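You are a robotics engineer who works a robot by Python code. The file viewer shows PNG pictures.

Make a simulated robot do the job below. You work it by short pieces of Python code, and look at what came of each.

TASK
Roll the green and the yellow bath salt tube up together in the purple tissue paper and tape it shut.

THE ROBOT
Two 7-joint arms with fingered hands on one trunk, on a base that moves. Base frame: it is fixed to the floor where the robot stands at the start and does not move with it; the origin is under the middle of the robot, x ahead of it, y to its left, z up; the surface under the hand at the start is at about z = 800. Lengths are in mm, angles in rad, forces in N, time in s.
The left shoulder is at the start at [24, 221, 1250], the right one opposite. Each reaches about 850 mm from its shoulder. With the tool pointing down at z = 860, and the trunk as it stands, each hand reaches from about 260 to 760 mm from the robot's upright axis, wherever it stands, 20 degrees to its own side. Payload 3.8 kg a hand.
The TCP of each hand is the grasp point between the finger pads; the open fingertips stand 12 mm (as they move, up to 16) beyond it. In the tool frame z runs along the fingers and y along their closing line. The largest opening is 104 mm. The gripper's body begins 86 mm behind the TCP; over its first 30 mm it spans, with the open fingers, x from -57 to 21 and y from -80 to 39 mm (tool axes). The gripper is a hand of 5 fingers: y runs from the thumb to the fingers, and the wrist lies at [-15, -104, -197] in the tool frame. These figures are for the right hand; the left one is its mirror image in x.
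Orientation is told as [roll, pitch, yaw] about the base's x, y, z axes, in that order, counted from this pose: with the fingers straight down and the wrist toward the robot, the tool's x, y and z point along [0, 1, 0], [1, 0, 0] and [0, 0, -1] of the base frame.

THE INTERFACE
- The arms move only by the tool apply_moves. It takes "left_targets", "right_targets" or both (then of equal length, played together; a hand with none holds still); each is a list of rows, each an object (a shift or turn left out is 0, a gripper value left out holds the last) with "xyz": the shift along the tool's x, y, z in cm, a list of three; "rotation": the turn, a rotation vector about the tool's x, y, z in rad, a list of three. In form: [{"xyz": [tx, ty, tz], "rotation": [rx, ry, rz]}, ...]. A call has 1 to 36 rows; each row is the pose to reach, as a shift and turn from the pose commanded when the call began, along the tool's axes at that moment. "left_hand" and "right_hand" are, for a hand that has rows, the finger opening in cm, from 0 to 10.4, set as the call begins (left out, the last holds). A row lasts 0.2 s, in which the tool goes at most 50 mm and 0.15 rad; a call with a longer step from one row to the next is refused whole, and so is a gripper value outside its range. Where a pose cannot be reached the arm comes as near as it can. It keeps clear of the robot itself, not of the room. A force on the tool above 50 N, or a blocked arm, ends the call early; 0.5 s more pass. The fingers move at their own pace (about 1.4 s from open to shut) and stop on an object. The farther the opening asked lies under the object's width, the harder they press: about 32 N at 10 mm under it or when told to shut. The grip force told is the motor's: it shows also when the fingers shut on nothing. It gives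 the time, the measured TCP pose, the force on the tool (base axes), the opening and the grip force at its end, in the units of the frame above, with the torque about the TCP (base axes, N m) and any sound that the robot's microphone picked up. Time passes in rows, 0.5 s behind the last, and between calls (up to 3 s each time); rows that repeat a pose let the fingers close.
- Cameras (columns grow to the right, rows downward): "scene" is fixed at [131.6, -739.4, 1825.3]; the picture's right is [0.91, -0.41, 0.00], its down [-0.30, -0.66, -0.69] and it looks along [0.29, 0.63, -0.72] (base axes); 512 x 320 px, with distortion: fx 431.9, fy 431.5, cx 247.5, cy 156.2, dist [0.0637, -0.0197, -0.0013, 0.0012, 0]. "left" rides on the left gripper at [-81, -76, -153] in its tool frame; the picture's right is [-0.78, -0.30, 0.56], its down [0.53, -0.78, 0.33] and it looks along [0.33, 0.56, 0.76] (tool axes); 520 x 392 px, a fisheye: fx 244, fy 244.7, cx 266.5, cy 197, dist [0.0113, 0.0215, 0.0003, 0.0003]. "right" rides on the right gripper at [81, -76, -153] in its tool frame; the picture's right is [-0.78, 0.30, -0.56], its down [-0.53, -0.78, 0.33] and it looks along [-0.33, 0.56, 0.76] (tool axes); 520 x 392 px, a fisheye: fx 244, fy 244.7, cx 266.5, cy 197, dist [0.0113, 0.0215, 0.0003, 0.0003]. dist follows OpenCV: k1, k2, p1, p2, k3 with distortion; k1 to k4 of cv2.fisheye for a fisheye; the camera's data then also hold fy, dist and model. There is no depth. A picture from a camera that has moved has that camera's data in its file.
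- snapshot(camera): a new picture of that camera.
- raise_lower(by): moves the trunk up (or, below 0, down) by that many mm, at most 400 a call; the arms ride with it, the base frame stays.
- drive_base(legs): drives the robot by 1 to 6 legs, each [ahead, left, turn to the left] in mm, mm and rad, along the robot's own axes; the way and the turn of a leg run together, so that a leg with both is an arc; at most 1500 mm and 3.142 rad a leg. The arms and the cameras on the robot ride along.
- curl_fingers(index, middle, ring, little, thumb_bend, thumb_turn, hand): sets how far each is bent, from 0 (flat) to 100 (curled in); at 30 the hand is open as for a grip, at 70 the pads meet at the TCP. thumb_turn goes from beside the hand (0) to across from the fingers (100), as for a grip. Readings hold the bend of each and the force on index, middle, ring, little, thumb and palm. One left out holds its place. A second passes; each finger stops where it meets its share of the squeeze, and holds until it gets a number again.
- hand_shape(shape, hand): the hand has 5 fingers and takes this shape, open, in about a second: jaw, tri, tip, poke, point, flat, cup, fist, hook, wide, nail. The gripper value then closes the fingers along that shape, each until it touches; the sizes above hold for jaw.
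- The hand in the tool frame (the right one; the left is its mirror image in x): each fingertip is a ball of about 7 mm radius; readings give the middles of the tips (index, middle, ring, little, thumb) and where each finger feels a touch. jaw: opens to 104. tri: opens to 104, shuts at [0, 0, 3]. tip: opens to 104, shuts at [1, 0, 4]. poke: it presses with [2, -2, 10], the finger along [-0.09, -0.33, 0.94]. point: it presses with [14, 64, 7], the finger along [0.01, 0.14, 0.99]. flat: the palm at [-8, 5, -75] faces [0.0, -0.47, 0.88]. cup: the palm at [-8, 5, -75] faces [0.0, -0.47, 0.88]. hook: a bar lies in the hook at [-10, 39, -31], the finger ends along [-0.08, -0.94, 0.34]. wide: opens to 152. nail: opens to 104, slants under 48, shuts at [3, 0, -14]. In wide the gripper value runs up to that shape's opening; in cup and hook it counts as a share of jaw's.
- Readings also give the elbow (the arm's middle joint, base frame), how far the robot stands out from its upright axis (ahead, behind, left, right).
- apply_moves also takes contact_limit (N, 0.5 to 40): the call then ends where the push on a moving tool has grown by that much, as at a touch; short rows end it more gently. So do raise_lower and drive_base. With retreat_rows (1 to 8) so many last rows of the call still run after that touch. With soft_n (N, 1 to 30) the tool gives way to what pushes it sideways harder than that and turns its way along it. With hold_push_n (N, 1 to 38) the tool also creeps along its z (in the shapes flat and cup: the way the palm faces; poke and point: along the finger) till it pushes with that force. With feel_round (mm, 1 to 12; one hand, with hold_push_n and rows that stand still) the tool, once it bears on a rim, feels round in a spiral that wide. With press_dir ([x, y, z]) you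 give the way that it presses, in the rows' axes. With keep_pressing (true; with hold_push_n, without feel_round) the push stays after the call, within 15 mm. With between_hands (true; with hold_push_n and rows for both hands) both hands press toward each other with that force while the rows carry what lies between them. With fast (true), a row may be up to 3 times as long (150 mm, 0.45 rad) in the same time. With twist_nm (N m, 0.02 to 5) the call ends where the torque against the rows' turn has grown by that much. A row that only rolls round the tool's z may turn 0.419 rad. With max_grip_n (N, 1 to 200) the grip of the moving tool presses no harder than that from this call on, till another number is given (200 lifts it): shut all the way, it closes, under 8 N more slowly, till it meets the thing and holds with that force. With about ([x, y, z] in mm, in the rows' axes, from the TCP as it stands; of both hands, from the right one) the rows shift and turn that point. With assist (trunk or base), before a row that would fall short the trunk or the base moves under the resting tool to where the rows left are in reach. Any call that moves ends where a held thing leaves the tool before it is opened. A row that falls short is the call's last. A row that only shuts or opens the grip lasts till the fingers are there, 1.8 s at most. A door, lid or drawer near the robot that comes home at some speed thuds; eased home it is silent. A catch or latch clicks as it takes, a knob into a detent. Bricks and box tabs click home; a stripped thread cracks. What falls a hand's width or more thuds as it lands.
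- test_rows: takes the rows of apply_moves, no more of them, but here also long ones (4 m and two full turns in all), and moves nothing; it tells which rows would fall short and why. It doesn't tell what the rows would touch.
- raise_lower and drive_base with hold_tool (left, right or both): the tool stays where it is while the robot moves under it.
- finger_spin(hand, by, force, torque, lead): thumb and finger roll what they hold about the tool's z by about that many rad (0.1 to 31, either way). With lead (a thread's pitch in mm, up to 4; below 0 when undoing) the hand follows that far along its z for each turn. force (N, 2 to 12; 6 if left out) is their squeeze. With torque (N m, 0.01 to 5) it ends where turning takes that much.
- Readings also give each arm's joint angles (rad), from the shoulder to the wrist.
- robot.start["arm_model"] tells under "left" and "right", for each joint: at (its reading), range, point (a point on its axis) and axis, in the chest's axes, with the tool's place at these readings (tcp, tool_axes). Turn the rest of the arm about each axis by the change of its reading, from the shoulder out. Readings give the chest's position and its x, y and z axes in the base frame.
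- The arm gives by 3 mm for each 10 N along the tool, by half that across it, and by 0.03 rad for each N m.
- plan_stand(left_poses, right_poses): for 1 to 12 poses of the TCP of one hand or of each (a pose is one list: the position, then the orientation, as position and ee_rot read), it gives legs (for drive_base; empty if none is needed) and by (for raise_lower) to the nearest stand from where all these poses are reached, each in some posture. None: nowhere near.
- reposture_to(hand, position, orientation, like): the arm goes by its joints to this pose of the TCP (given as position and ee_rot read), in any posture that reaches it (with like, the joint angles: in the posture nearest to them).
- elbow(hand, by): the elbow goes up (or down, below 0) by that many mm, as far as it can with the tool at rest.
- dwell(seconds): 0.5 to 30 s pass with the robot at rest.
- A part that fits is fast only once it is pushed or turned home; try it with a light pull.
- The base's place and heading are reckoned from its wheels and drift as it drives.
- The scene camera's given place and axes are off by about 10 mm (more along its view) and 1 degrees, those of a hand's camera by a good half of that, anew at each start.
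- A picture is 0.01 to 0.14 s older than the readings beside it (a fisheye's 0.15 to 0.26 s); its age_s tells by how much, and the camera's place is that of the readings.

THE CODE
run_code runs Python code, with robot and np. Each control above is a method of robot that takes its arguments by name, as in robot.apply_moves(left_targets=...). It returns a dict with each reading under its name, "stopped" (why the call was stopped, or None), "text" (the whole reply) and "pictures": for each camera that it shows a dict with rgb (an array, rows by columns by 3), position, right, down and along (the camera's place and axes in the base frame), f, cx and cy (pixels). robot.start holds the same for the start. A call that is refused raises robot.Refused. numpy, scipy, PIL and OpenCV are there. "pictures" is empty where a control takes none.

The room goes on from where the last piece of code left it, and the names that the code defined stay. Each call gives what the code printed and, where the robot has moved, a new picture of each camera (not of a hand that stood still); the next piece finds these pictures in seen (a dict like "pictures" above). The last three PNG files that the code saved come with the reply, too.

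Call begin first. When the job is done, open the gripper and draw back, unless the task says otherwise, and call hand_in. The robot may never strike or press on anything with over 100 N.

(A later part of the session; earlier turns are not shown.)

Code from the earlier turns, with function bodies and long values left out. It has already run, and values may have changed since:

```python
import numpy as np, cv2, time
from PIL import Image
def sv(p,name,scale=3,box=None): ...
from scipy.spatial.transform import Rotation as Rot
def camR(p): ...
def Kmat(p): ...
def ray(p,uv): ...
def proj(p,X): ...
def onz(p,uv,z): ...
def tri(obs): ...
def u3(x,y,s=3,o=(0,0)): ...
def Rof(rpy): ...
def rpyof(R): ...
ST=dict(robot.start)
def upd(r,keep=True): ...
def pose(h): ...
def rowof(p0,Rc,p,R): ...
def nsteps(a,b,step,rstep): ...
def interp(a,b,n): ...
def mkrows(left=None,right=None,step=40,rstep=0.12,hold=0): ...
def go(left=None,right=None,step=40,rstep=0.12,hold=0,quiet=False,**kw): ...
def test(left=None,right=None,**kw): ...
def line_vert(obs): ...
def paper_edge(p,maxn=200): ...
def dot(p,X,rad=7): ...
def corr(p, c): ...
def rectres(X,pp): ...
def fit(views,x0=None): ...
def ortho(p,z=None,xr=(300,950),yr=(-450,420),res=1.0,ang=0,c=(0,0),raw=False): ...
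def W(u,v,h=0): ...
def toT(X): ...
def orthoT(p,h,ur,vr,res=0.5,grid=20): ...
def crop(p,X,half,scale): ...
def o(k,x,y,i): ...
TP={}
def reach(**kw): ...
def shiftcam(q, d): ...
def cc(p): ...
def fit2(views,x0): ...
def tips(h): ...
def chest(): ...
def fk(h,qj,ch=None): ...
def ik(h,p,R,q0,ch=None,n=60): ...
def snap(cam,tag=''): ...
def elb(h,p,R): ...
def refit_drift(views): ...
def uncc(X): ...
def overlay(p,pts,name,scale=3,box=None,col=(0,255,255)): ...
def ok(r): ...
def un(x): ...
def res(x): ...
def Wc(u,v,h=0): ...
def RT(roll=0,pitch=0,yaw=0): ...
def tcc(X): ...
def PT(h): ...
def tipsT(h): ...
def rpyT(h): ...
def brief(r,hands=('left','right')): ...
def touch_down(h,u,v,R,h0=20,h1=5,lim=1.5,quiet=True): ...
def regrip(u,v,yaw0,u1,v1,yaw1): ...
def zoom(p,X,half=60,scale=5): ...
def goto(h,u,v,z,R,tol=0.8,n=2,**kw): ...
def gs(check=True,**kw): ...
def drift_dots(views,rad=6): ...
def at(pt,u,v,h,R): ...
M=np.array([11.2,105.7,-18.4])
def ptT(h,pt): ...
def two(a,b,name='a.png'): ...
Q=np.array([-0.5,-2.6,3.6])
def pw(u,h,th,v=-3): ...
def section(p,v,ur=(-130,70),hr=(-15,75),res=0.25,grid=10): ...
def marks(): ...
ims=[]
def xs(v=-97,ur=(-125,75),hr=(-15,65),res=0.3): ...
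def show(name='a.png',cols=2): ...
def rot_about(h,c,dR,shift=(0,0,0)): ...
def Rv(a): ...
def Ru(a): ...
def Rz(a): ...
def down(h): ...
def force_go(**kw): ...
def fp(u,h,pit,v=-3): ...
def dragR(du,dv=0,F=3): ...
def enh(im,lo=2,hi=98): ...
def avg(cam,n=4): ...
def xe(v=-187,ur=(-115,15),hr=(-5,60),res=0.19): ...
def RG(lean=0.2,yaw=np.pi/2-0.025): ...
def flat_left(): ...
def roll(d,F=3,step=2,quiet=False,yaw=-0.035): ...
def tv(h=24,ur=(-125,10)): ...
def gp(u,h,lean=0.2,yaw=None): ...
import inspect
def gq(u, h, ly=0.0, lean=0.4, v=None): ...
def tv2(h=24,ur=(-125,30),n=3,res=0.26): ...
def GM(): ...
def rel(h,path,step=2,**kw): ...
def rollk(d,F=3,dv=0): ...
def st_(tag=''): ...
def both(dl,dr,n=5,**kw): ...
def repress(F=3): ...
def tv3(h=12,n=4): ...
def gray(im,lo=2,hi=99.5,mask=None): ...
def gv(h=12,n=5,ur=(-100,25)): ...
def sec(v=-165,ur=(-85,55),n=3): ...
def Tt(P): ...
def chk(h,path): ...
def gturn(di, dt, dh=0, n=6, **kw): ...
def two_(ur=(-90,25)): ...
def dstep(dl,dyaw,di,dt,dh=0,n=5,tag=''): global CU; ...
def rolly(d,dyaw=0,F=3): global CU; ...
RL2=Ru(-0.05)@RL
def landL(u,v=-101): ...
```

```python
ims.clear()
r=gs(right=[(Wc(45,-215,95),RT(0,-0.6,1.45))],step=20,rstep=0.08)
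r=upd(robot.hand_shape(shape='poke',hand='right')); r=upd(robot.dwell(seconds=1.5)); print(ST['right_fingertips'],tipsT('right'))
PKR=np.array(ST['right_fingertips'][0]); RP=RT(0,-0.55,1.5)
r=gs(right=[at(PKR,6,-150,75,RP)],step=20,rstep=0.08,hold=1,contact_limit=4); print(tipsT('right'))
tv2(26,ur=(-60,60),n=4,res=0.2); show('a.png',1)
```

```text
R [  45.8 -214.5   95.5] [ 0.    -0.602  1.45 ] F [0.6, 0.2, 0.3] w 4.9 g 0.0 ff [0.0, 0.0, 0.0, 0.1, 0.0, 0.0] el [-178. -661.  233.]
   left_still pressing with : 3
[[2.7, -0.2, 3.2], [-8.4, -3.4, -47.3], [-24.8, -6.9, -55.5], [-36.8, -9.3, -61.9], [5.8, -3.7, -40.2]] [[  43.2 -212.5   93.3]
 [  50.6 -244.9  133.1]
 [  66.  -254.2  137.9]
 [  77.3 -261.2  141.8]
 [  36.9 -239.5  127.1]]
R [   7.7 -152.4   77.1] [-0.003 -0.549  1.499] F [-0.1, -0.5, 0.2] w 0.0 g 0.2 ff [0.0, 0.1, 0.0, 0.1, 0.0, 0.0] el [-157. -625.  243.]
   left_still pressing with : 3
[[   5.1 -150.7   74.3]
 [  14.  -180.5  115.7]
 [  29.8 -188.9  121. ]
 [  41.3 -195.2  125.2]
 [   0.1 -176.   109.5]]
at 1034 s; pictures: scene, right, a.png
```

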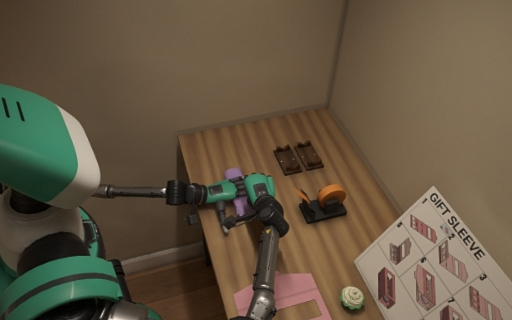

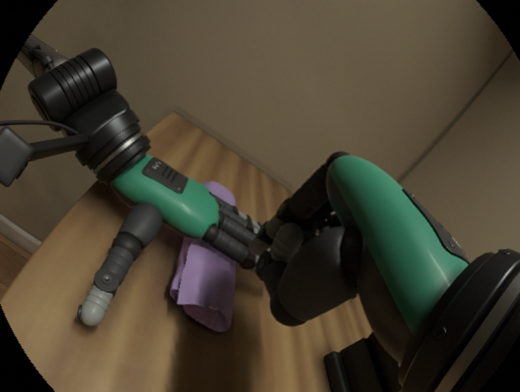

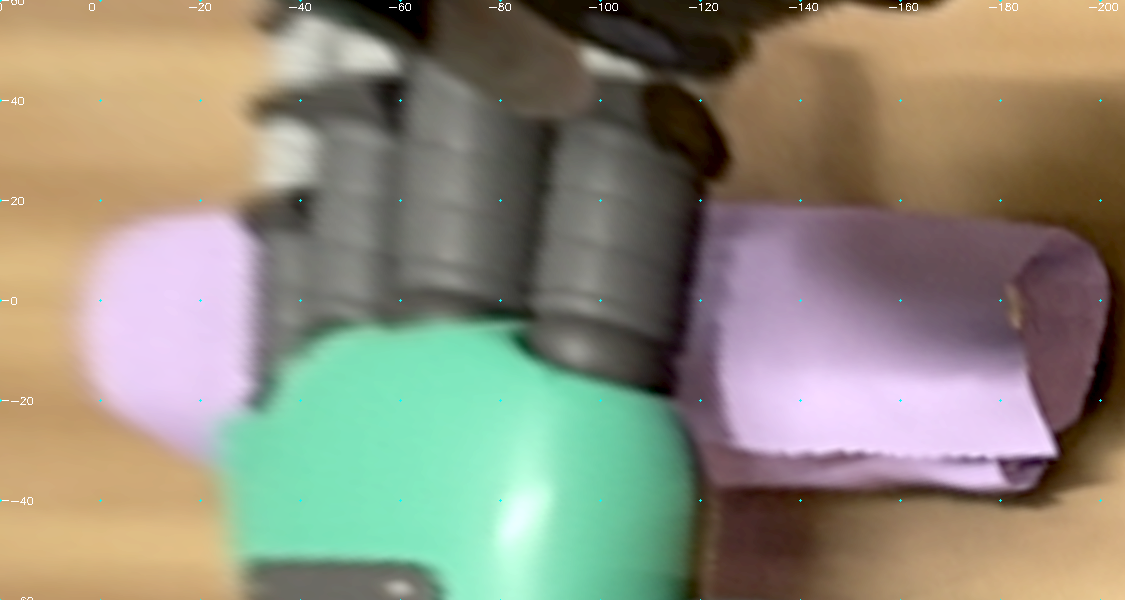

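```python
ims.clear()
r=gs(right=[at(PKR,7,-146,46,RP)],step=8,hold=1,contact_limit=3)
t_=tipsT('right')[0]; r=rel('right',(7-t_[0],-146-t_[1],28-t_[2]),step=1.2,contact_limit=2); print(r['stopped'] and r['stopped'][:70],tipsT('right')[0])
r=go(right=pose('right'),hold=4,hold_push_n=3,press_dir=down('right'),keep_pressing=True); print(tipsT('right')[0])
tv2(26,ur=(-60,60),n=3,res=0.25)
pressing=ST['right_contact_force'][2]>1.2 or r.get('right_mean force',[0,0,0])[2]>1.5
print(pressing,reach(left=[at(M,60,-85,40,RL2),at(M,18,-60,40,RL2),at(M,60,-60,27,RL2)])); chk('left',[at(M,18,-60,40,RL2)])
show('a.png',1)
```

```text
R [  10.8 -148.2   48.2] [ 0.006 -0.552  1.492] F [-0.7, -0.6, -0.7] w 0.0 g 0.0 ff [0.1, 0.0, 0.0, 0.0, 0.0, 0.0] el [-157. -618.  222.]
   left_still pressing with : 3
stopped in row 12 (left hand): the held thing left the tool; the comma [   6.2 -146.1   34. ]
R [   8.9 -147.7   33.8] [ 0.006 -0.553  1.497] F [-0.59, -0.31, 0.97] w 0.0 g 0.0 ff [0.0, 0.1, 0.0, 0.0, 0.0, 0.1] el [-162. -614.  212.]
   left_still pressing with : 3
   right_still pressing with : 3
[   6.8 -145.    31.4]
True ok
[-0.06  0.66 -0.36  2.18 -0.17 -0.61  0.79] 0.0 el [-559.   75.   82.] wr [[-254.  -49.   85.]]
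at 1040 s; pictures: scene, right, a.png
```

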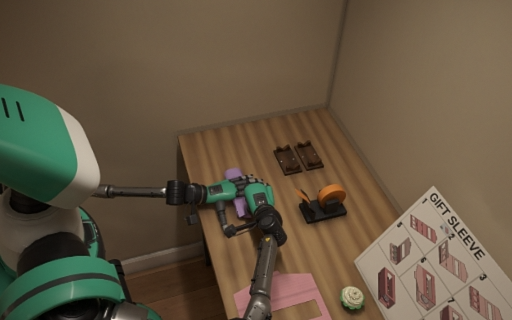

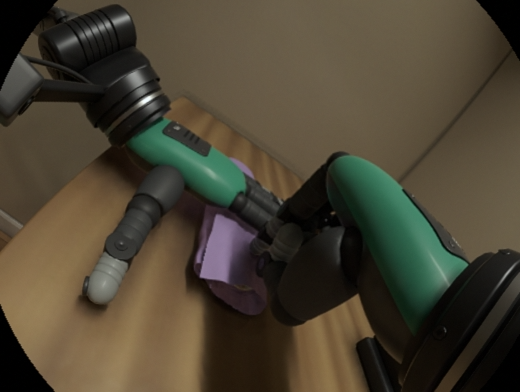

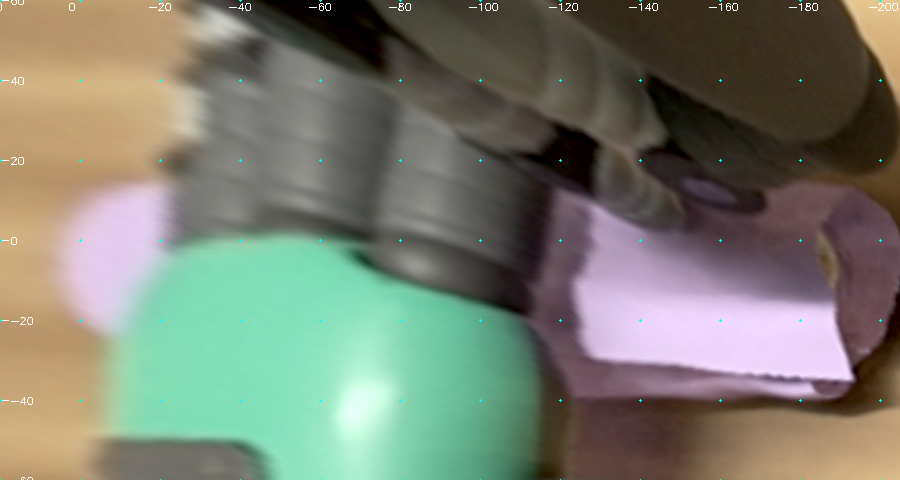

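```python
ims.clear()
m_=ptT('left',M)
r=force_go(left=[at(M,m_[0],-100,36,RL2)],step=2,hold=1); print(ptT('left',M))
r=force_go(left=[at(M,19,-59,37.5,RL2)],step=5,hold=1,contact_limit=3); print(ptT('left',M),tipsT('right')[0],ST['right_contact_force'])
tv2(26,ur=(-60,60),n=3,res=0.25)
m_=ptT('left',M)
if abs(m_[0]-19)<5:
    r=rel('left',(19-m_[0],-59-m_[1],25-m_[2]),step=1.2,contact_limit=2); print('land',r['stopped'] and r['stopped'][:60],ptT('left',M))
    repress(); repress(); print(ptT('left',M),ST['left_contact_force'],tipsT('left'))
    tv2(26,ur=(-60,60),n=3,res=0.25)
show('a.png',2)
```

```text
L [  -2.  -113.6  -33.6] [-0.06  -0.542  0.01 ] F [-0.5, -0.2, 0.8] w 160.2 g 0.1 ff [0.1, 0.0, 0.0, 0.0, 0.0, 0.0] el [-492.   42.   56.]
   right_still pressing with : 3
[  79.3 -100.5   36.1]
L [-61.6 -71.7 -33.1] [-0.063 -0.538  0.009] F [-0.6, -0.2, 0.9] w 158.5 g 0.2 ff [0.0, 0.0, 0.1, 0.0, 0.0, 0.1] el [-557.   72.   81.]
   right_still pressing with : 3
[ 20.  -58.6  36.3] [   7.2 -146.2   31.7] [-0.1, 1.1, 3.3]
land stopped in row 9 (left hand): the force on the tool changed  [ 17.9 -58.9  31.4]
[ 18.3 -57.8  30.1] [0.1, 0.5, 2.2] [[   7.2  -80.5   32.3]
 [  17.8  -57.9   31.5]
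 [   9.6  -35.3   32.2]
 [ -14.5  -13.3   32.6]
 [-139.1 -174.3   18.2]]
at 1050 s; pictures: scene, left, a.png
```

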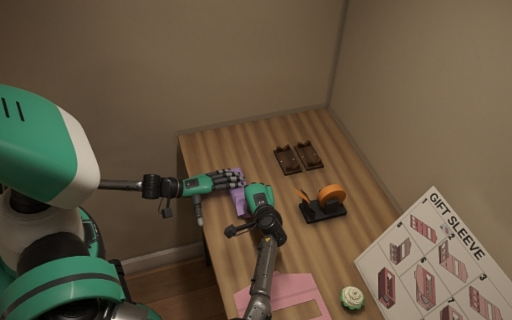

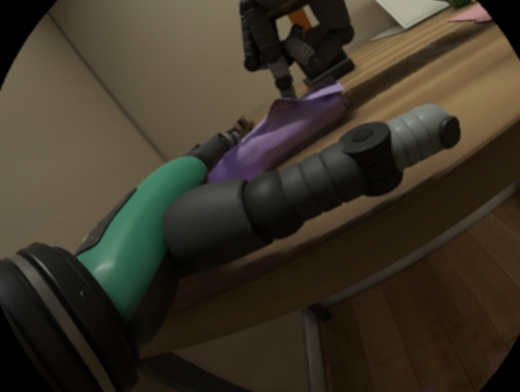

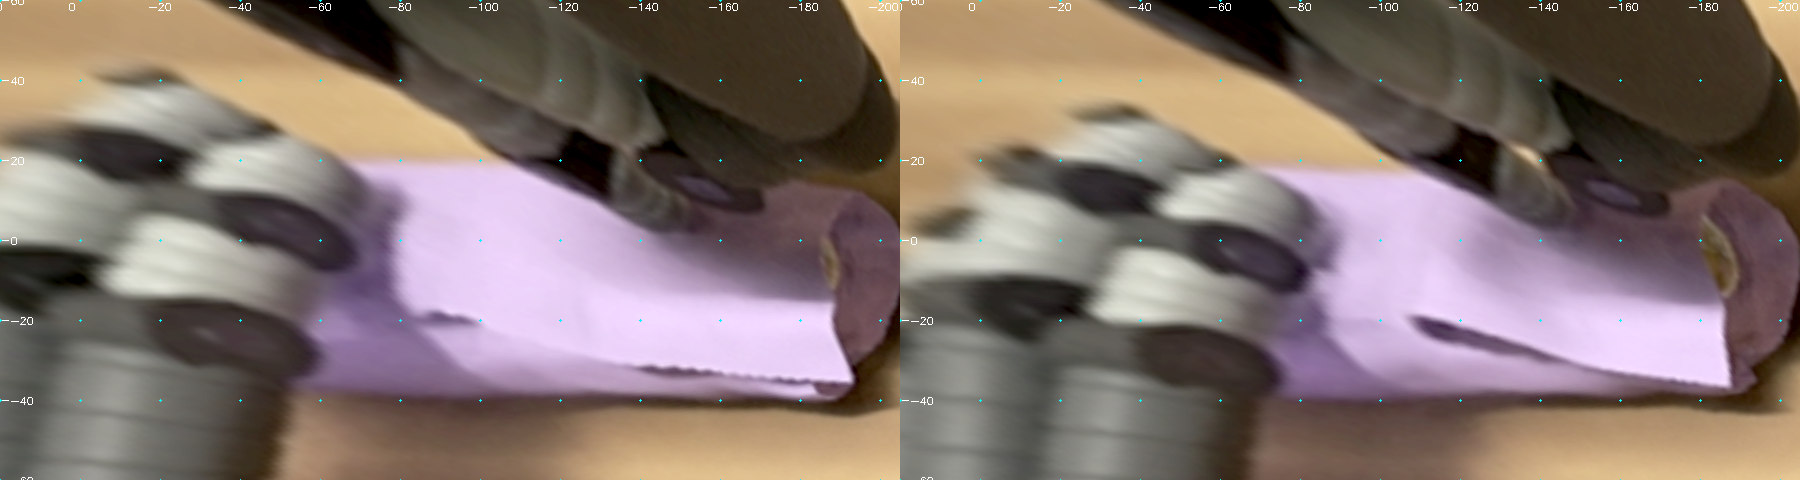

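```python
ims.clear()
r=force_go(right=[at(PKR,8,-147,45,RP)],step=3,hold=1)
r=gs(right=[at(PKR,40,-140,80,RP),(Wc(75,-100,70),RT(0,-0.1,1.5))],step=15,rstep=0.08,hold=1,contact_limit=4)
pr=tv2(26,ur=(-60,50),n=5,res=0.18); print(tcc(pr['position']))
ims.append(gray(orthoT(pr,26,(-60,50),(-205,20),0.18,grid=0))); show('a.png',1)
```

```text
R [  11.8 -148.    46. ] [ 0.005 -0.551  1.493] F [0.2, -0.6, -0.1] w 0.0 g 0.1 ff [0.0, 0.0, 0.0, 0.0, 0.0, 0.0] el [-159. -617.  223.]
   left_still pressing with : 3
R [  72.2 -100.5   70.6] [ 0.003 -0.101  1.506] F [0.1, -0.1, 0.0] w 0.0 g 0.2 ff [0.0, 0.0, 0.0, 0.0, 0.0, 0.0] el [-131. -475.  306.]
   left_still pressing with : 3
[ -12.961 -185.771  215.146]
at 1057 s; pictures: scene, right, a.png
```

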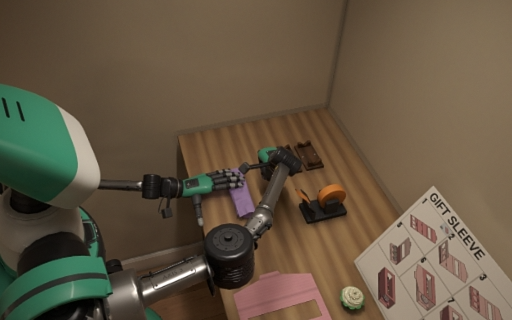

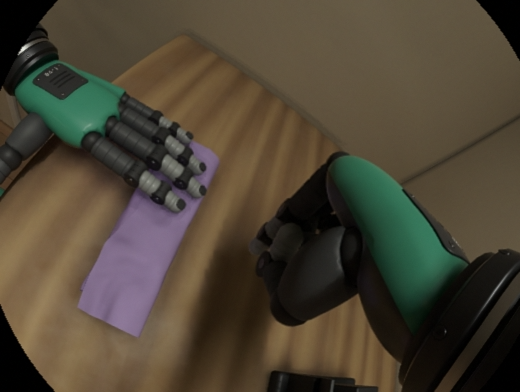

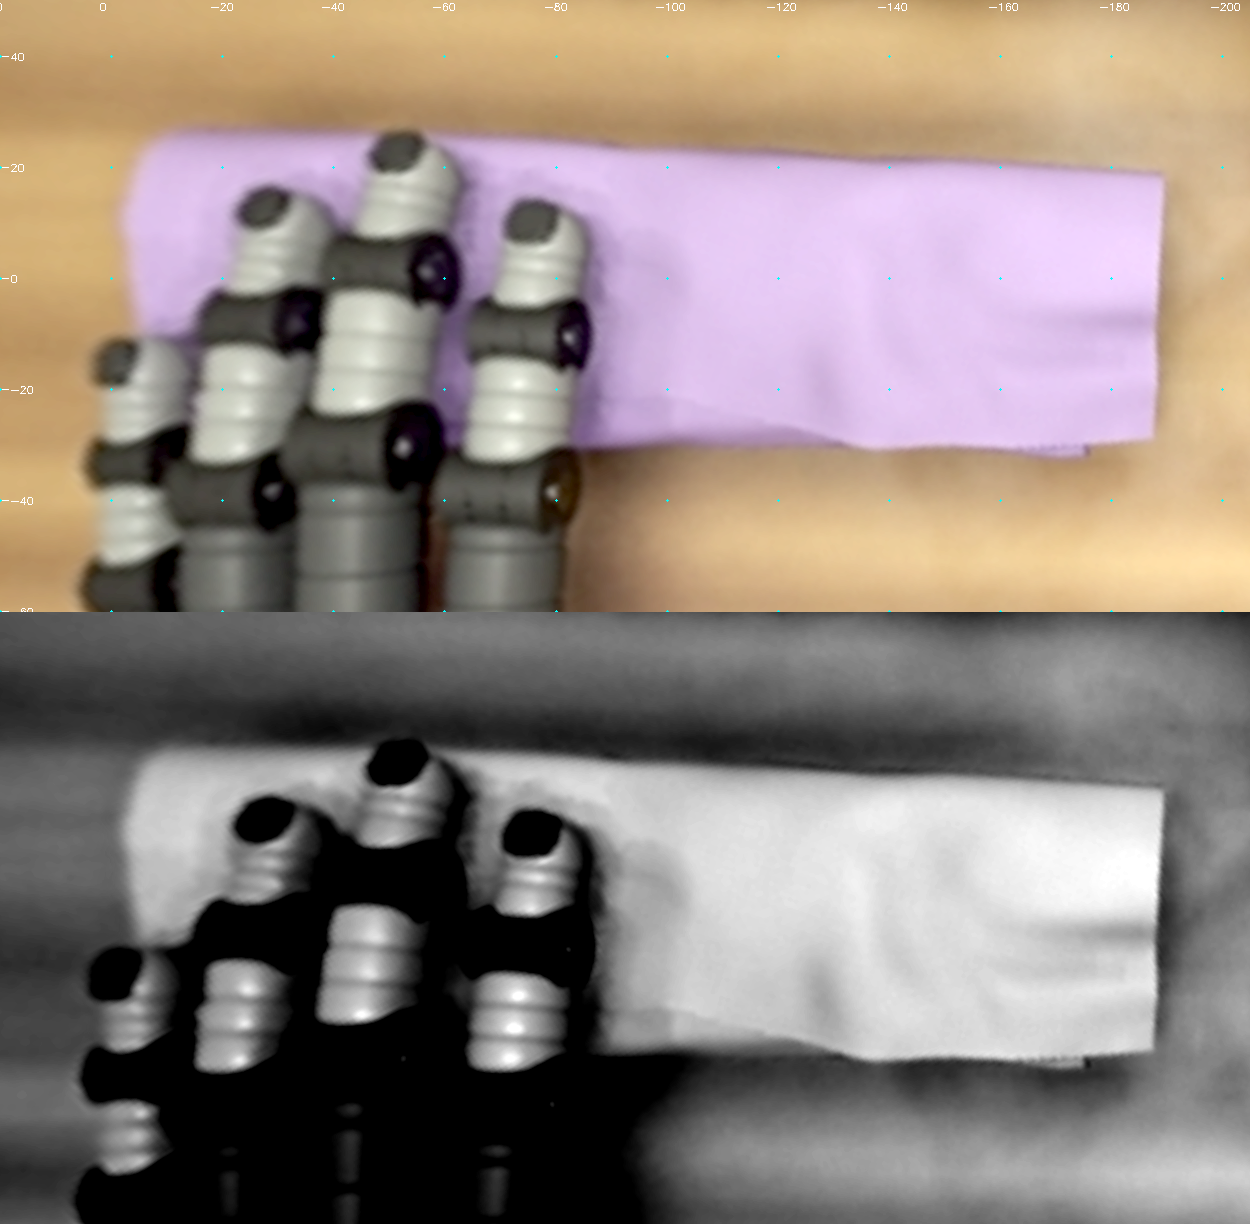

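```python
ims.clear(); CU=-4.
r=rolly(16); r=rolly(16)
pr=tv2(26,ur=(-45,65),n=6,res=0.18)
ims.append(gray(orthoT(pr,26,(-45,65),(-205,20),0.18,grid=0),10)); show('a.png',1)
print(TP)
```

```text
M [ 33.4 -58.9  29.7] [-0.058 -0.549  0.009] [-0.4, 0.0, 2.4]
M [ 49.2 -57.7  27.6] [-0.053 -0.548  0.007] [-0.3, 0.1, 2.2]
{'rootL': (array([606.2, -89.6, 866.1]), array([0.7, 0.3, 0.5, 0.7])), 'rootR': (array([ 603.4, -113.5,  865.5]), array([0.7, 0.3, 0.4, 0.5])), 'tipL': (array([565.4, -83.6, 918. ]), array([1.6, 0.3, 0.6])), 'tipR': (array([ 561.2, -107.6,  918. ]), array([0.9, 0.4, 1.1])), 'ledgeR': (array([ 587.3, -133.9,  881.4]), array([0.8, 0.1, 0.7, 0.6]))}
at 1062 s; pictures: scene, left, a.png
```

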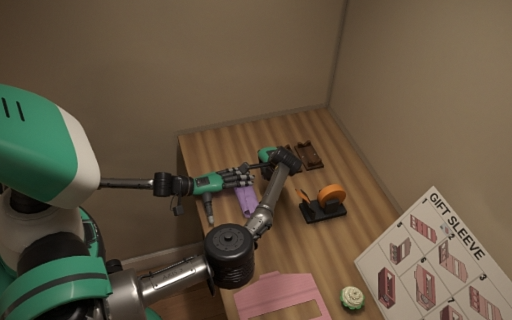

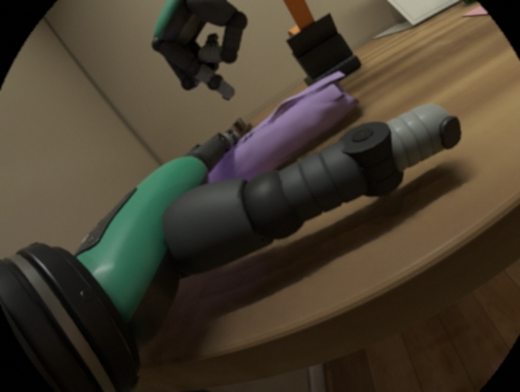

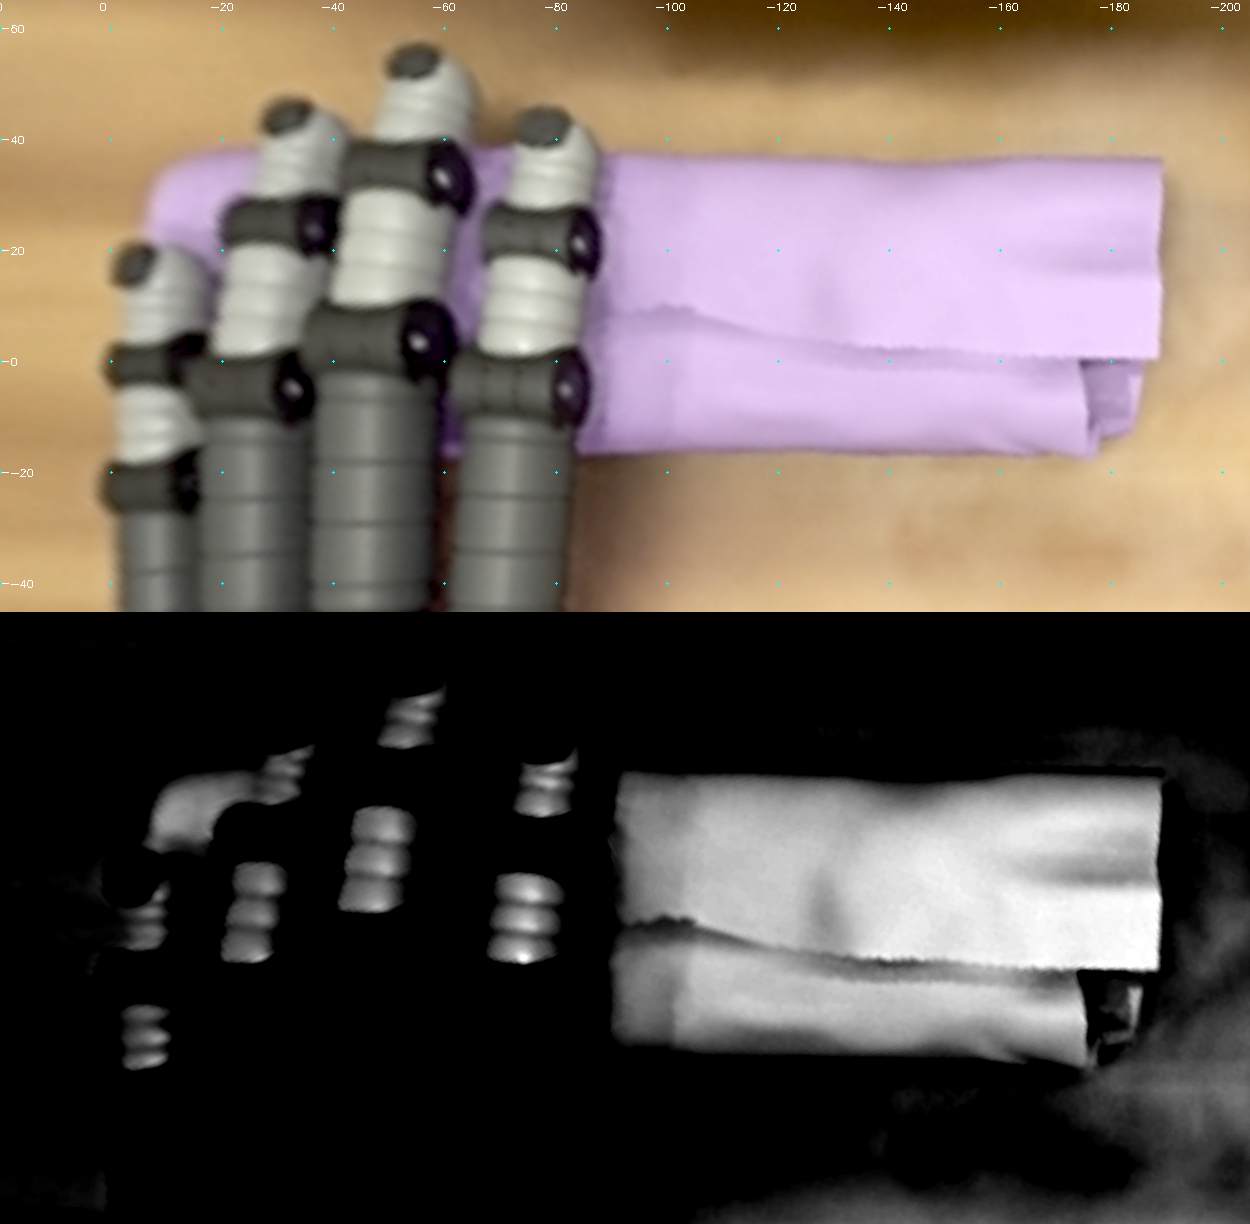

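```python
RG=RT(0,-0.68,0.0)
pathR=[(Wc(55,-170,150),RT(0,-0.3,1.3)),(Wc(40,-230,190),RT(0,-0.55,0.7)),(Wc(55,-219,175),RG)]
chk('right',pathR+[(Wc(122,-219,114),RG),(Wc(60,-150,130),RT(0,-0.5,0)),(Wc(-15,-104,32),RT(0,-0.5,0))])
print(reach(right=pathR+[(Wc(122,-219,114),RG),(Wc(60,-150,130),RT(0,-0.5,0)),(Wc(-15,-104,32),RT(0,-0.5,0))]))
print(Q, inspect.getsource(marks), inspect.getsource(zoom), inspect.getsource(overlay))
```

```text
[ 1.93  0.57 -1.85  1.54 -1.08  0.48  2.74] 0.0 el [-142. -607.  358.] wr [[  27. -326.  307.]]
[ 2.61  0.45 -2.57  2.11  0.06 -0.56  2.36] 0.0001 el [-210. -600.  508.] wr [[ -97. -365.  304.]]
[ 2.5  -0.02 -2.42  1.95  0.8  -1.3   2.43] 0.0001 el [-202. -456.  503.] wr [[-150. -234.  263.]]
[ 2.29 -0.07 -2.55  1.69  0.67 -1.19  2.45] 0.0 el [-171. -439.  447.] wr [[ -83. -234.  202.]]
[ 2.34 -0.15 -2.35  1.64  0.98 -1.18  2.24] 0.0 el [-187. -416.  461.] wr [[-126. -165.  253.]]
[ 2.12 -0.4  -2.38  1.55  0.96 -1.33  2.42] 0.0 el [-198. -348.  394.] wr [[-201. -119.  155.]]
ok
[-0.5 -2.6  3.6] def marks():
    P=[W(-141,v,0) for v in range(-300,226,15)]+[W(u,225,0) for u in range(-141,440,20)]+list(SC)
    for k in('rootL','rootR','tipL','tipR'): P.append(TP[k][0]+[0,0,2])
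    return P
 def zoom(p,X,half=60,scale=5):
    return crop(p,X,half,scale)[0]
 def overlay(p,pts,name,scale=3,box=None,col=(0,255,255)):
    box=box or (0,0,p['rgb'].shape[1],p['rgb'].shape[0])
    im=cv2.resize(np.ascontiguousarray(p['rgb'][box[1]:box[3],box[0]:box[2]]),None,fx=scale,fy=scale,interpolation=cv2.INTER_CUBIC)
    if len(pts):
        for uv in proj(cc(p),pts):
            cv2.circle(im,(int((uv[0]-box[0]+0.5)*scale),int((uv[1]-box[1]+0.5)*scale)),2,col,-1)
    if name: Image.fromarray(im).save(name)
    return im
at 1062 s; pictures: scene
```

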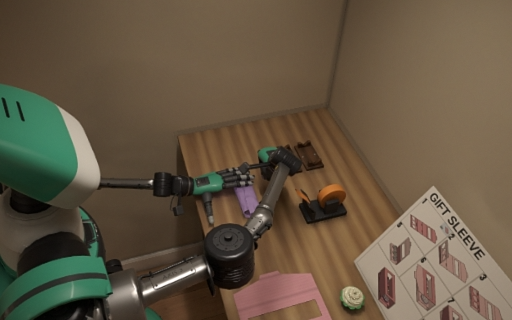

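```python
pathR=[(Wc(50,-190,150),RT(0,-0.45,1.45)),(Wc(20,-260,170),RT(0,-1.0,1.3)),(Wc(20,-250,180),RT(0,-1.0,0.65)),(Wc(55,-219,175),RG)]
tail_=[(Wc(122,-219,114),RG),(Wc(60,-150,130),RT(0,-0.5,0)),(Wc(-15,-104,32),RT(0,-0.5,0))]
chk('right',pathR+tail_)
print(reach(right=pathR+tail_))
```

```text
[ 1.69  0.69 -1.6   1.53 -0.89  0.58  2.3 ] 0.0 el [-151. -639.  304.] wr [[  43. -370.  282.]]
[ 0.85  0.96 -0.87  1.87 -0.4   0.4   1.52] 0.0001 el [-250. -722.  185.] wr [[ -25. -478.  189.]]
[ 0.75  0.88 -0.95  2.25 -0.47 -0.66  1.38] 0.0001 el [-257. -707.  157.] wr [[-148. -396.  199.]]
[ 0.99  0.27 -1.03  1.95 -0.39 -1.62  1.11] 0.0001 el [-194. -536.  132.] wr [[-150. -234.  263.]]
[ 0.98  0.28 -1.04  1.69 -0.41 -1.37  1.22] 0.0 el [-196. -538.  130.] wr [[ -83. -234.  202.]]
[ 1.03  0.04 -1.04  1.64 -0.31 -1.61  1.13] 0.0 el [-195. -468.  138.] wr [[-126. -165.  253.]]
[ 0.88 -0.05 -1.24  1.55 -0.48 -1.62  1.34] 0.0 el [-237. -445.  103.] wr [[-201. -119.  155.]]
ok
at 1062 s; pictures: scene
```

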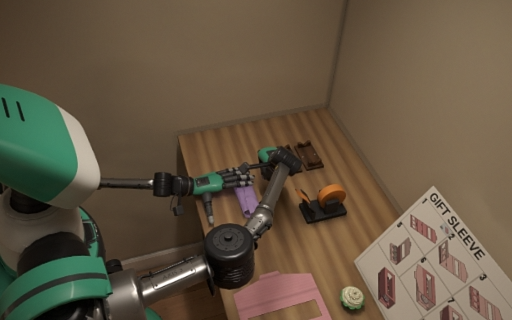

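```python
PSI=0.25
def RGp(pitch,psi=PSI,yaw=0.0): return RT(0,pitch,yaw)@Rot.from_rotvec([0,psi,0]).as_matrix()
pathR=[(Wc(50,-190,150),RT(0,-0.45,1.45)),(Wc(20,-260,170),RT(0,-1.0,1.3)),(Wc(20,-250,180),RT(0,-1.0,0.65)),(Wc(50,-219,175),RGp(-0.68))]
r=gs(right=pathR[:2],step=25,rstep=0.09)
if ok(r): r=gs(right=pathR[2:],step=25,rstep=0.09,hold=1)
r=upd(robot.hand_shape(shape='tip',hand='right')); r=go(right=pose('right'),hold=6,right_hand=4.0,max_grip_n=10)
print(ST['right_joint angles'],ST['right_fingertips'],ptT('left',M),ST['left_contact_force'])
V1=avg('right',4)
tipP=np.array([Wc(119,-207,118),Wc(119,-231,118),Wc(161,-207,65),Wc(161,-231,65)])
Image.fromarray(enh(overlay(V1,[W(119,-207,118),W(119,-231,118),W(161,-207,65),W(161,-231,65)],None,3))).save('a.png')
```

```text
R [  18.9 -258.7  169.7] [-0.015 -1.002  1.307] F [-0.2, -0.2, -0.3] w 0.0 g 0.1 ff [0.0, 0.1, 0.1, 0.0, 0.0, 0.0] el [-252. -719.  185.]
   left_still pressing with : 3
R [  50.3 -220.4  174.3] [ 0.251 -0.679  0.007] F [-0.3, -0.2, -0.4] w 0.0 g 0.1 ff [0.1, 0.0, 0.0, 0.0, 0.0, 0.0] el [-208. -583.  126.]
   left_still pressing with : 3
R [  50.3 -220.3  174.2] [ 0.251 -0.679  0.007] F [0.08, 0.04, 0.01] w 38.9 g 0.1 ff [0.0, 0.1, 0.0, 0.0, 0.0, 0.1] el [-207. -581.  124.]
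   left_still pressing with : 3
[0.915, 0.431, -0.974, 2.087, -0.269, -1.391, 1.246] [[-0.3, 26.9, 3.7], [-8.5, -3.9, -47.0], [-24.8, -6.9, -55.5], [-36.1, -8.6, -61.9], [0.0, -28.1, 2.7]] [ 49.4 -57.8  27.5] [-0.1, 0.5, 2.9]
at 1073 s; pictures: scene, right, a.png
```

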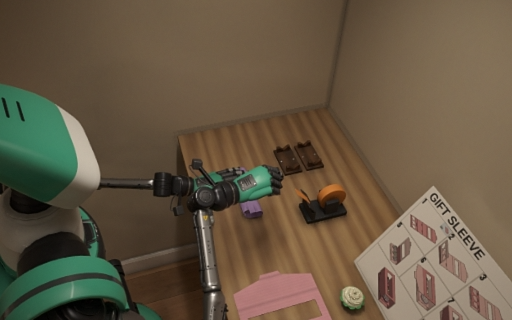

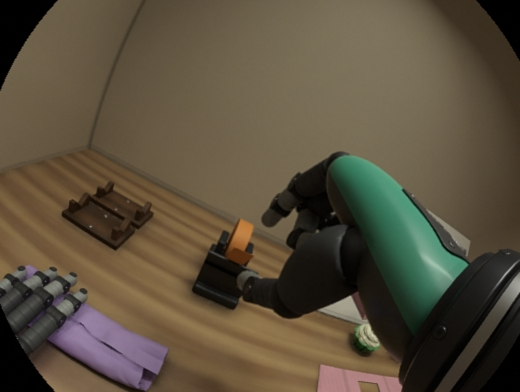

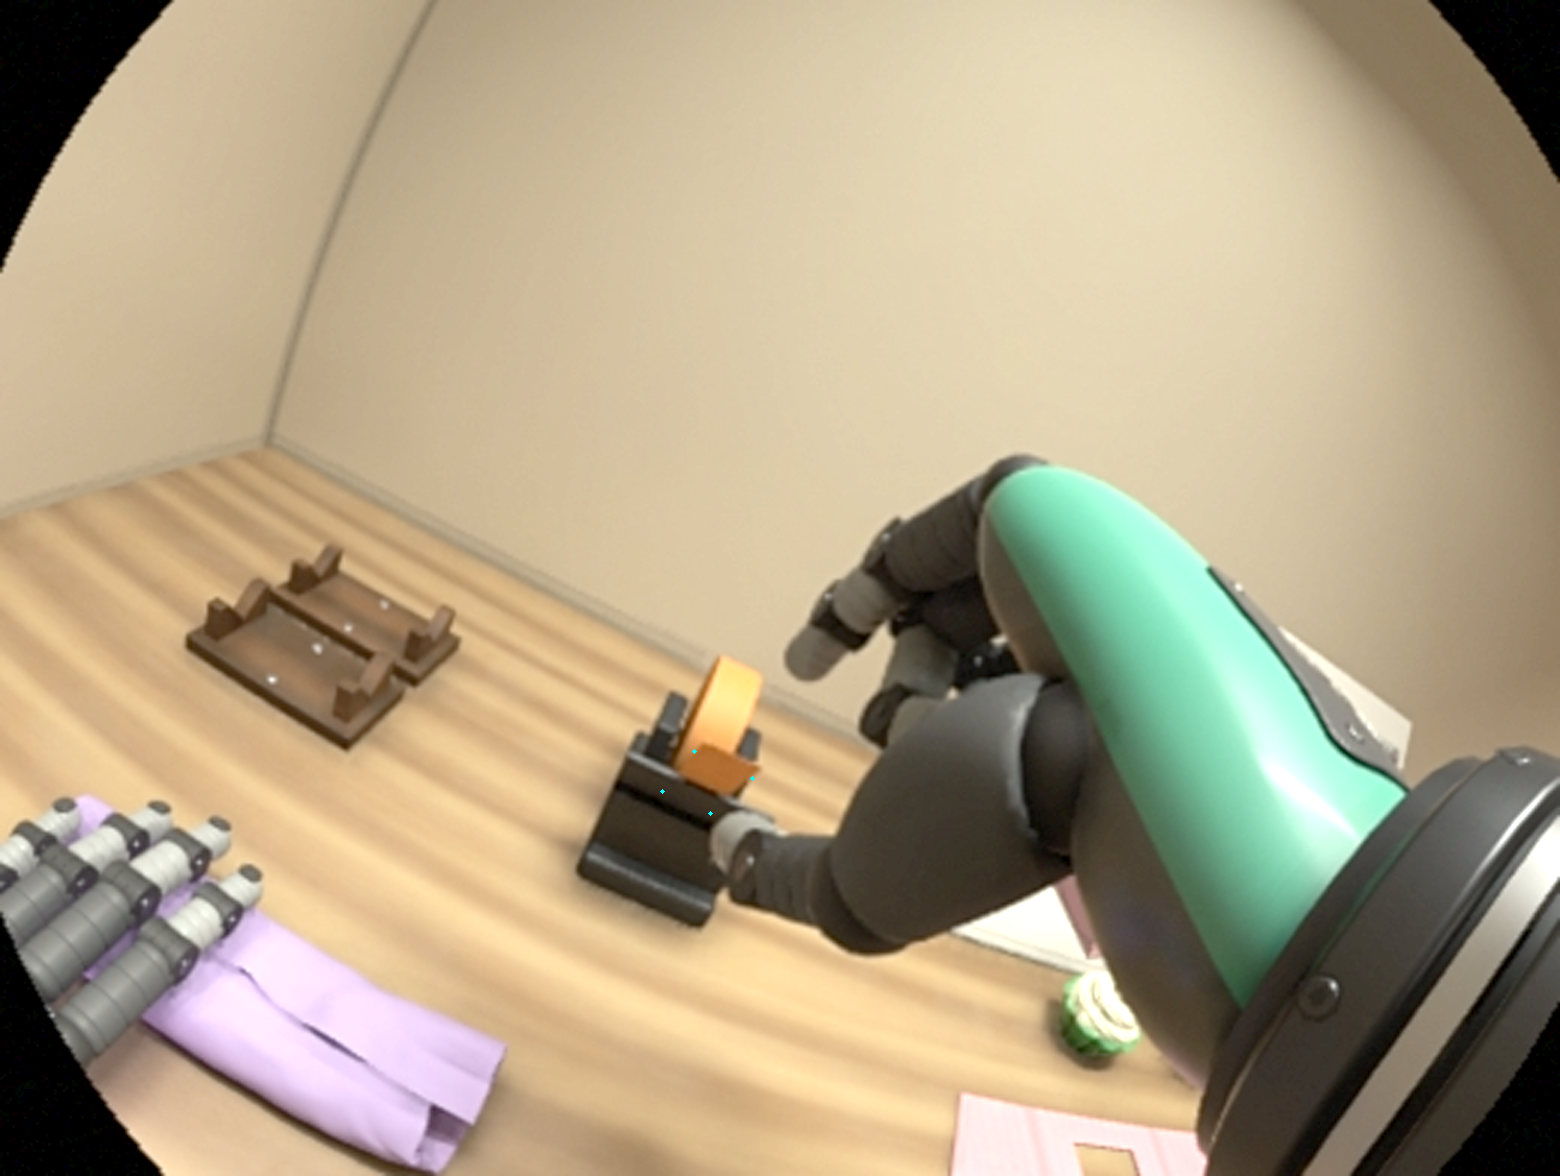

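```python
r=gs(right=[(Wc(80,-235,115),RGp(-0.75))],step=20,rstep=0.08,hold=2,contact_limit=4); V2=avg('right',4)
r=gs(right=[(Wc(85,-170,150),RGp(-0.6)),(Wc(150,-110,150),RGp(-0.45,0.0,-0.35))],step=20,rstep=0.08,hold=2,contact_limit=4); V3=avg('right',4)
outs=[]
for V_ in (V1,V2,V3):
    c_=proj(cc(V_),np.array([W(132,-219,100)]))[0]; x0,y0=int(c_[0])-40,int(c_[1])-40
    im_=cv2.resize(enh(V_['rgb'][y0:y0+80,x0:x0+80]),None,fx=8,fy=8,interpolation=cv2.INTER_CUBIC); outs.append(im_); print(x0,y0,tcc(V_['position']).round(0))
Image.fromarray(np.hstack(outs)).save('a.png')
```

```text
R [  79.9 -232.8  114.9] [ 0.249 -0.75  -0.008] F [0.08, 0.15, -0.08] w 38.9 g 0.1 ff [0.1, 0.0, 0.1, 0.1, 0.0, 0.1] el [-225. -601.  115.]
   left_still pressing with : 3
R [ 149.5 -111.1  149.4] [-0.005 -0.451 -0.344] F [0.27, 0.28, -0.2] w 38.9 g 0.1 ff [0.0, 0.1, 0.0, 0.0, 0.0, 0.0] el [-184. -351.  260.]
   left_still pressing with : 3
195 219 [-115. -181.  258.]
201 186 [ -92. -192.  185.]
269 259 [ 48.  12. 255.]
at 1084 s; pictures: scene, right, a.png
```

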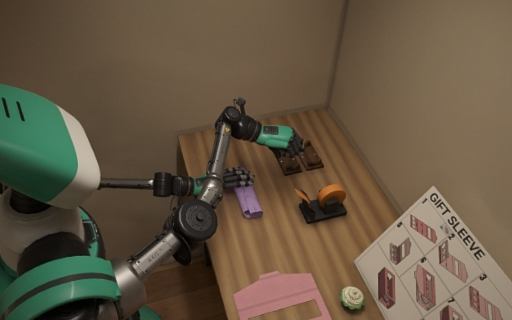

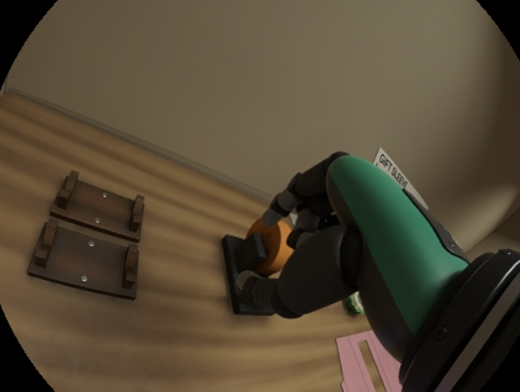

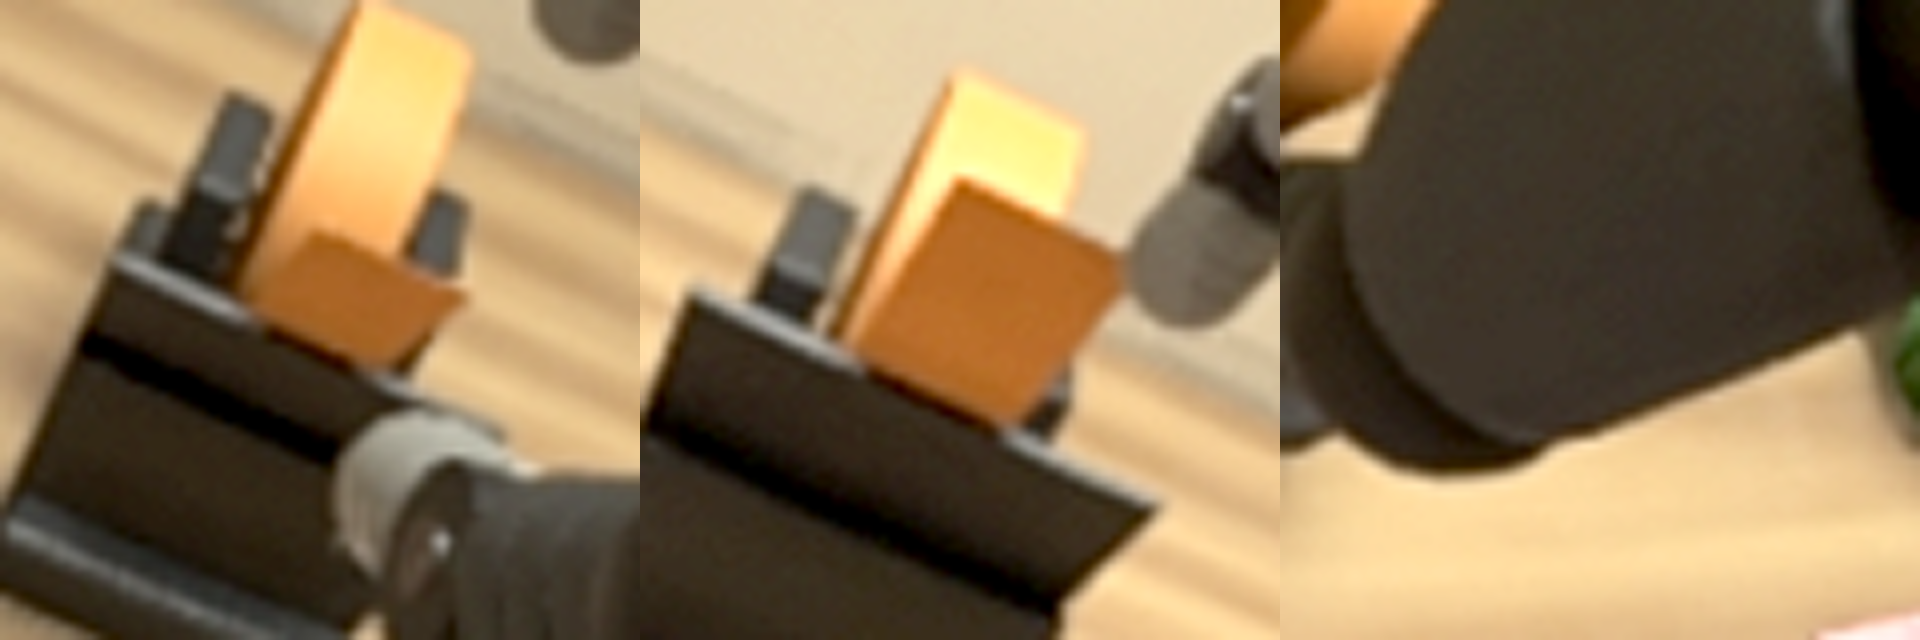

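```python
r=gs(right=[(Wc(80,-170,175),RGp(-0.5,0.0,-0.4)),(Wc(70,-250,170),RGp(-0.5,0.0,-0.5))],step=20,rstep=0.08,hold=2,contact_limit=4); V3=avg('right',4)
c_=proj(cc(V3),np.array([W(132,-219,100)]))[0]; x0,y0=int(c_[0])-40,int(c_[1])-40; print(x0,y0,tcc(V3['position']).round(0))
Image.fromarray(cv2.resize(enh(V3['rgb'][y0:y0+80,x0:x0+80]),None,fx=8,fy=8,interpolation=cv2.INTER_CUBIC)).save('a.png')
def px(x0,y0,X,Y): return (x0+(X+0.5)/8-0.5,y0+(Y+0.5)/8-0.5)
o1={'L':px(195,219,318,228),'R':px(195,219,468,292),'lL':px(195,219,118,256)}
o2={'L':px(201,186,958-640,175),'R':px(201,186,1132-640,256),'lL':px(201,186,696-640,290),'lR':px(201,186,1162-640,506)}
for k_ in ('L','R','lL'):
    X_,e_=tri([(cc(V1),o1[k_]),(cc(V2),o2[k_])]); print(k_,toT(X_).round(1),e_)
```

```text
R [  69.9 -249.8  170.8] [ 0.005 -0.496 -0.503] F [0.22, -0.15, 0.22] w 38.9 g 0.0 ff [0.0, 0.0, 0.0, 0.0, 0.0, 0.1] el [-128. -499.  307.]
   left_still pressing with : 3
134 190 [ -13. -111.  268.]
L [ 125.8 -209.4  119.1] [0.2 0.2]
R [ 127.3 -232.3  119. ] [0.6 0.7]
lL [ 162.5 -186.4   75.4] [0.1 0.1]
at 1092 s; pictures: scene, right, a.png
```

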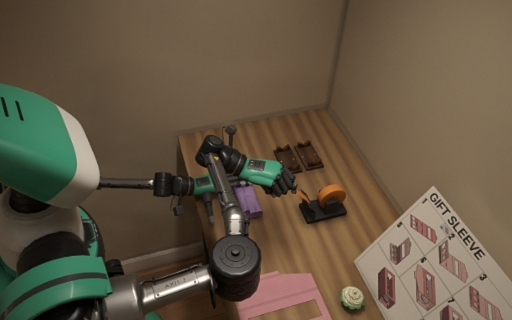

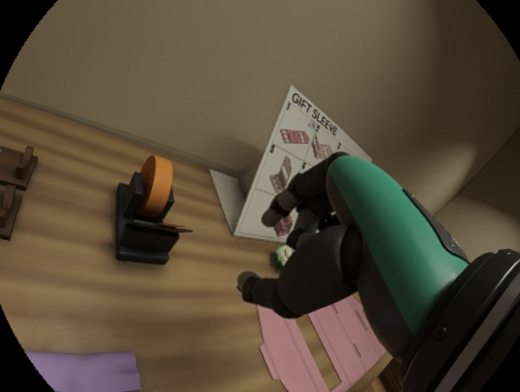

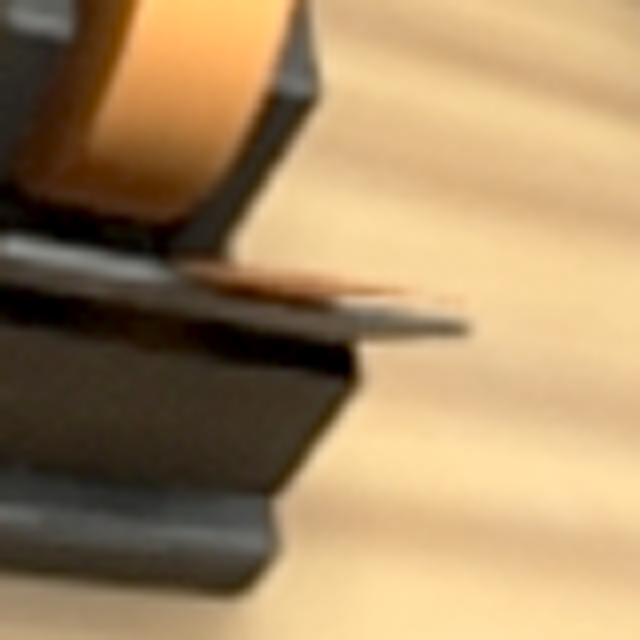

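```python
o3={'R':px(134,190,472,303),'lR':px(134,190,470,326)}
X_,e_=tri([(cc(V1),o1['R']),(cc(V2),o2['R']),(cc(V3),o3['R'])]); print('R',toT(X_).round(1),e_)
X_,e_=tri([(cc(V2),o2['R']),(cc(V3),o3['R'])]); print('R23',toT(X_).round(1),e_)
for k_,v_ in TP.items(): print(k_,toT(v_[0]).round(1))
def inimg(V_,P,x0,y0): return ((proj(cc(V_),np.array([W(*p_) for p_ in P]))-[x0,y0]+0.5)*8-0.5).round(0)
print(inimg(V3,[(125.8,-209.4,119.1),(127.3,-232.3,119),(119,-207,118),(119,-231,118),(162.5,-186.4,75.4),(162.5,-255,75.4)],134,190))
ps=avg('scene',8); c_=proj(cc(ps),np.array([W(140,-219,95)]))[0]; x0,y0=int(c_[0])-25,int(c_[1])-25
im_=cv2.resize(enh(ps['rgb'][y0:y0+50,x0:x0+70]),None,fx=14,fy=14,interpolation=cv2.INTER_CUBIC)
for P_,col in (((125.8,-209.4,119.1),(0,255,255)),((127.3,-232.3,119),(0,255,255)),((119,-207,118),(255,0,0)),((119,-231,118),(255,0,0))):
    q_=(proj(cc(ps),np.array([W(*P_)]))[0]-[x0,y0]+0.5)*14; cv2.circle(im_,(int(q_[0]),int(q_[1])),3,col,-1)
Image.fromarray(im_).save('a.png')
```

```text
R [ 125.7 -231.2  118.7] [1.7 0.8 2.7]
R23 [ 124.6 -230.1  118.7] [1.7 1.7]
rootL [ 160.  -205.9   64.5]
rootR [ 160.5 -230.    63.9]
tipL [ 118.8 -205.5  116.4]
tipR [ 117.9 -229.9  116.4]
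ledgeR [ 147.3 -252.4   79.8]
[[327. 260.]
 [497. 282.]
 [313. 311.]
 [498. 342.]
 [ -0. 211.]
 [442. 295.]]
at 1092 s; pictures: a.png
```

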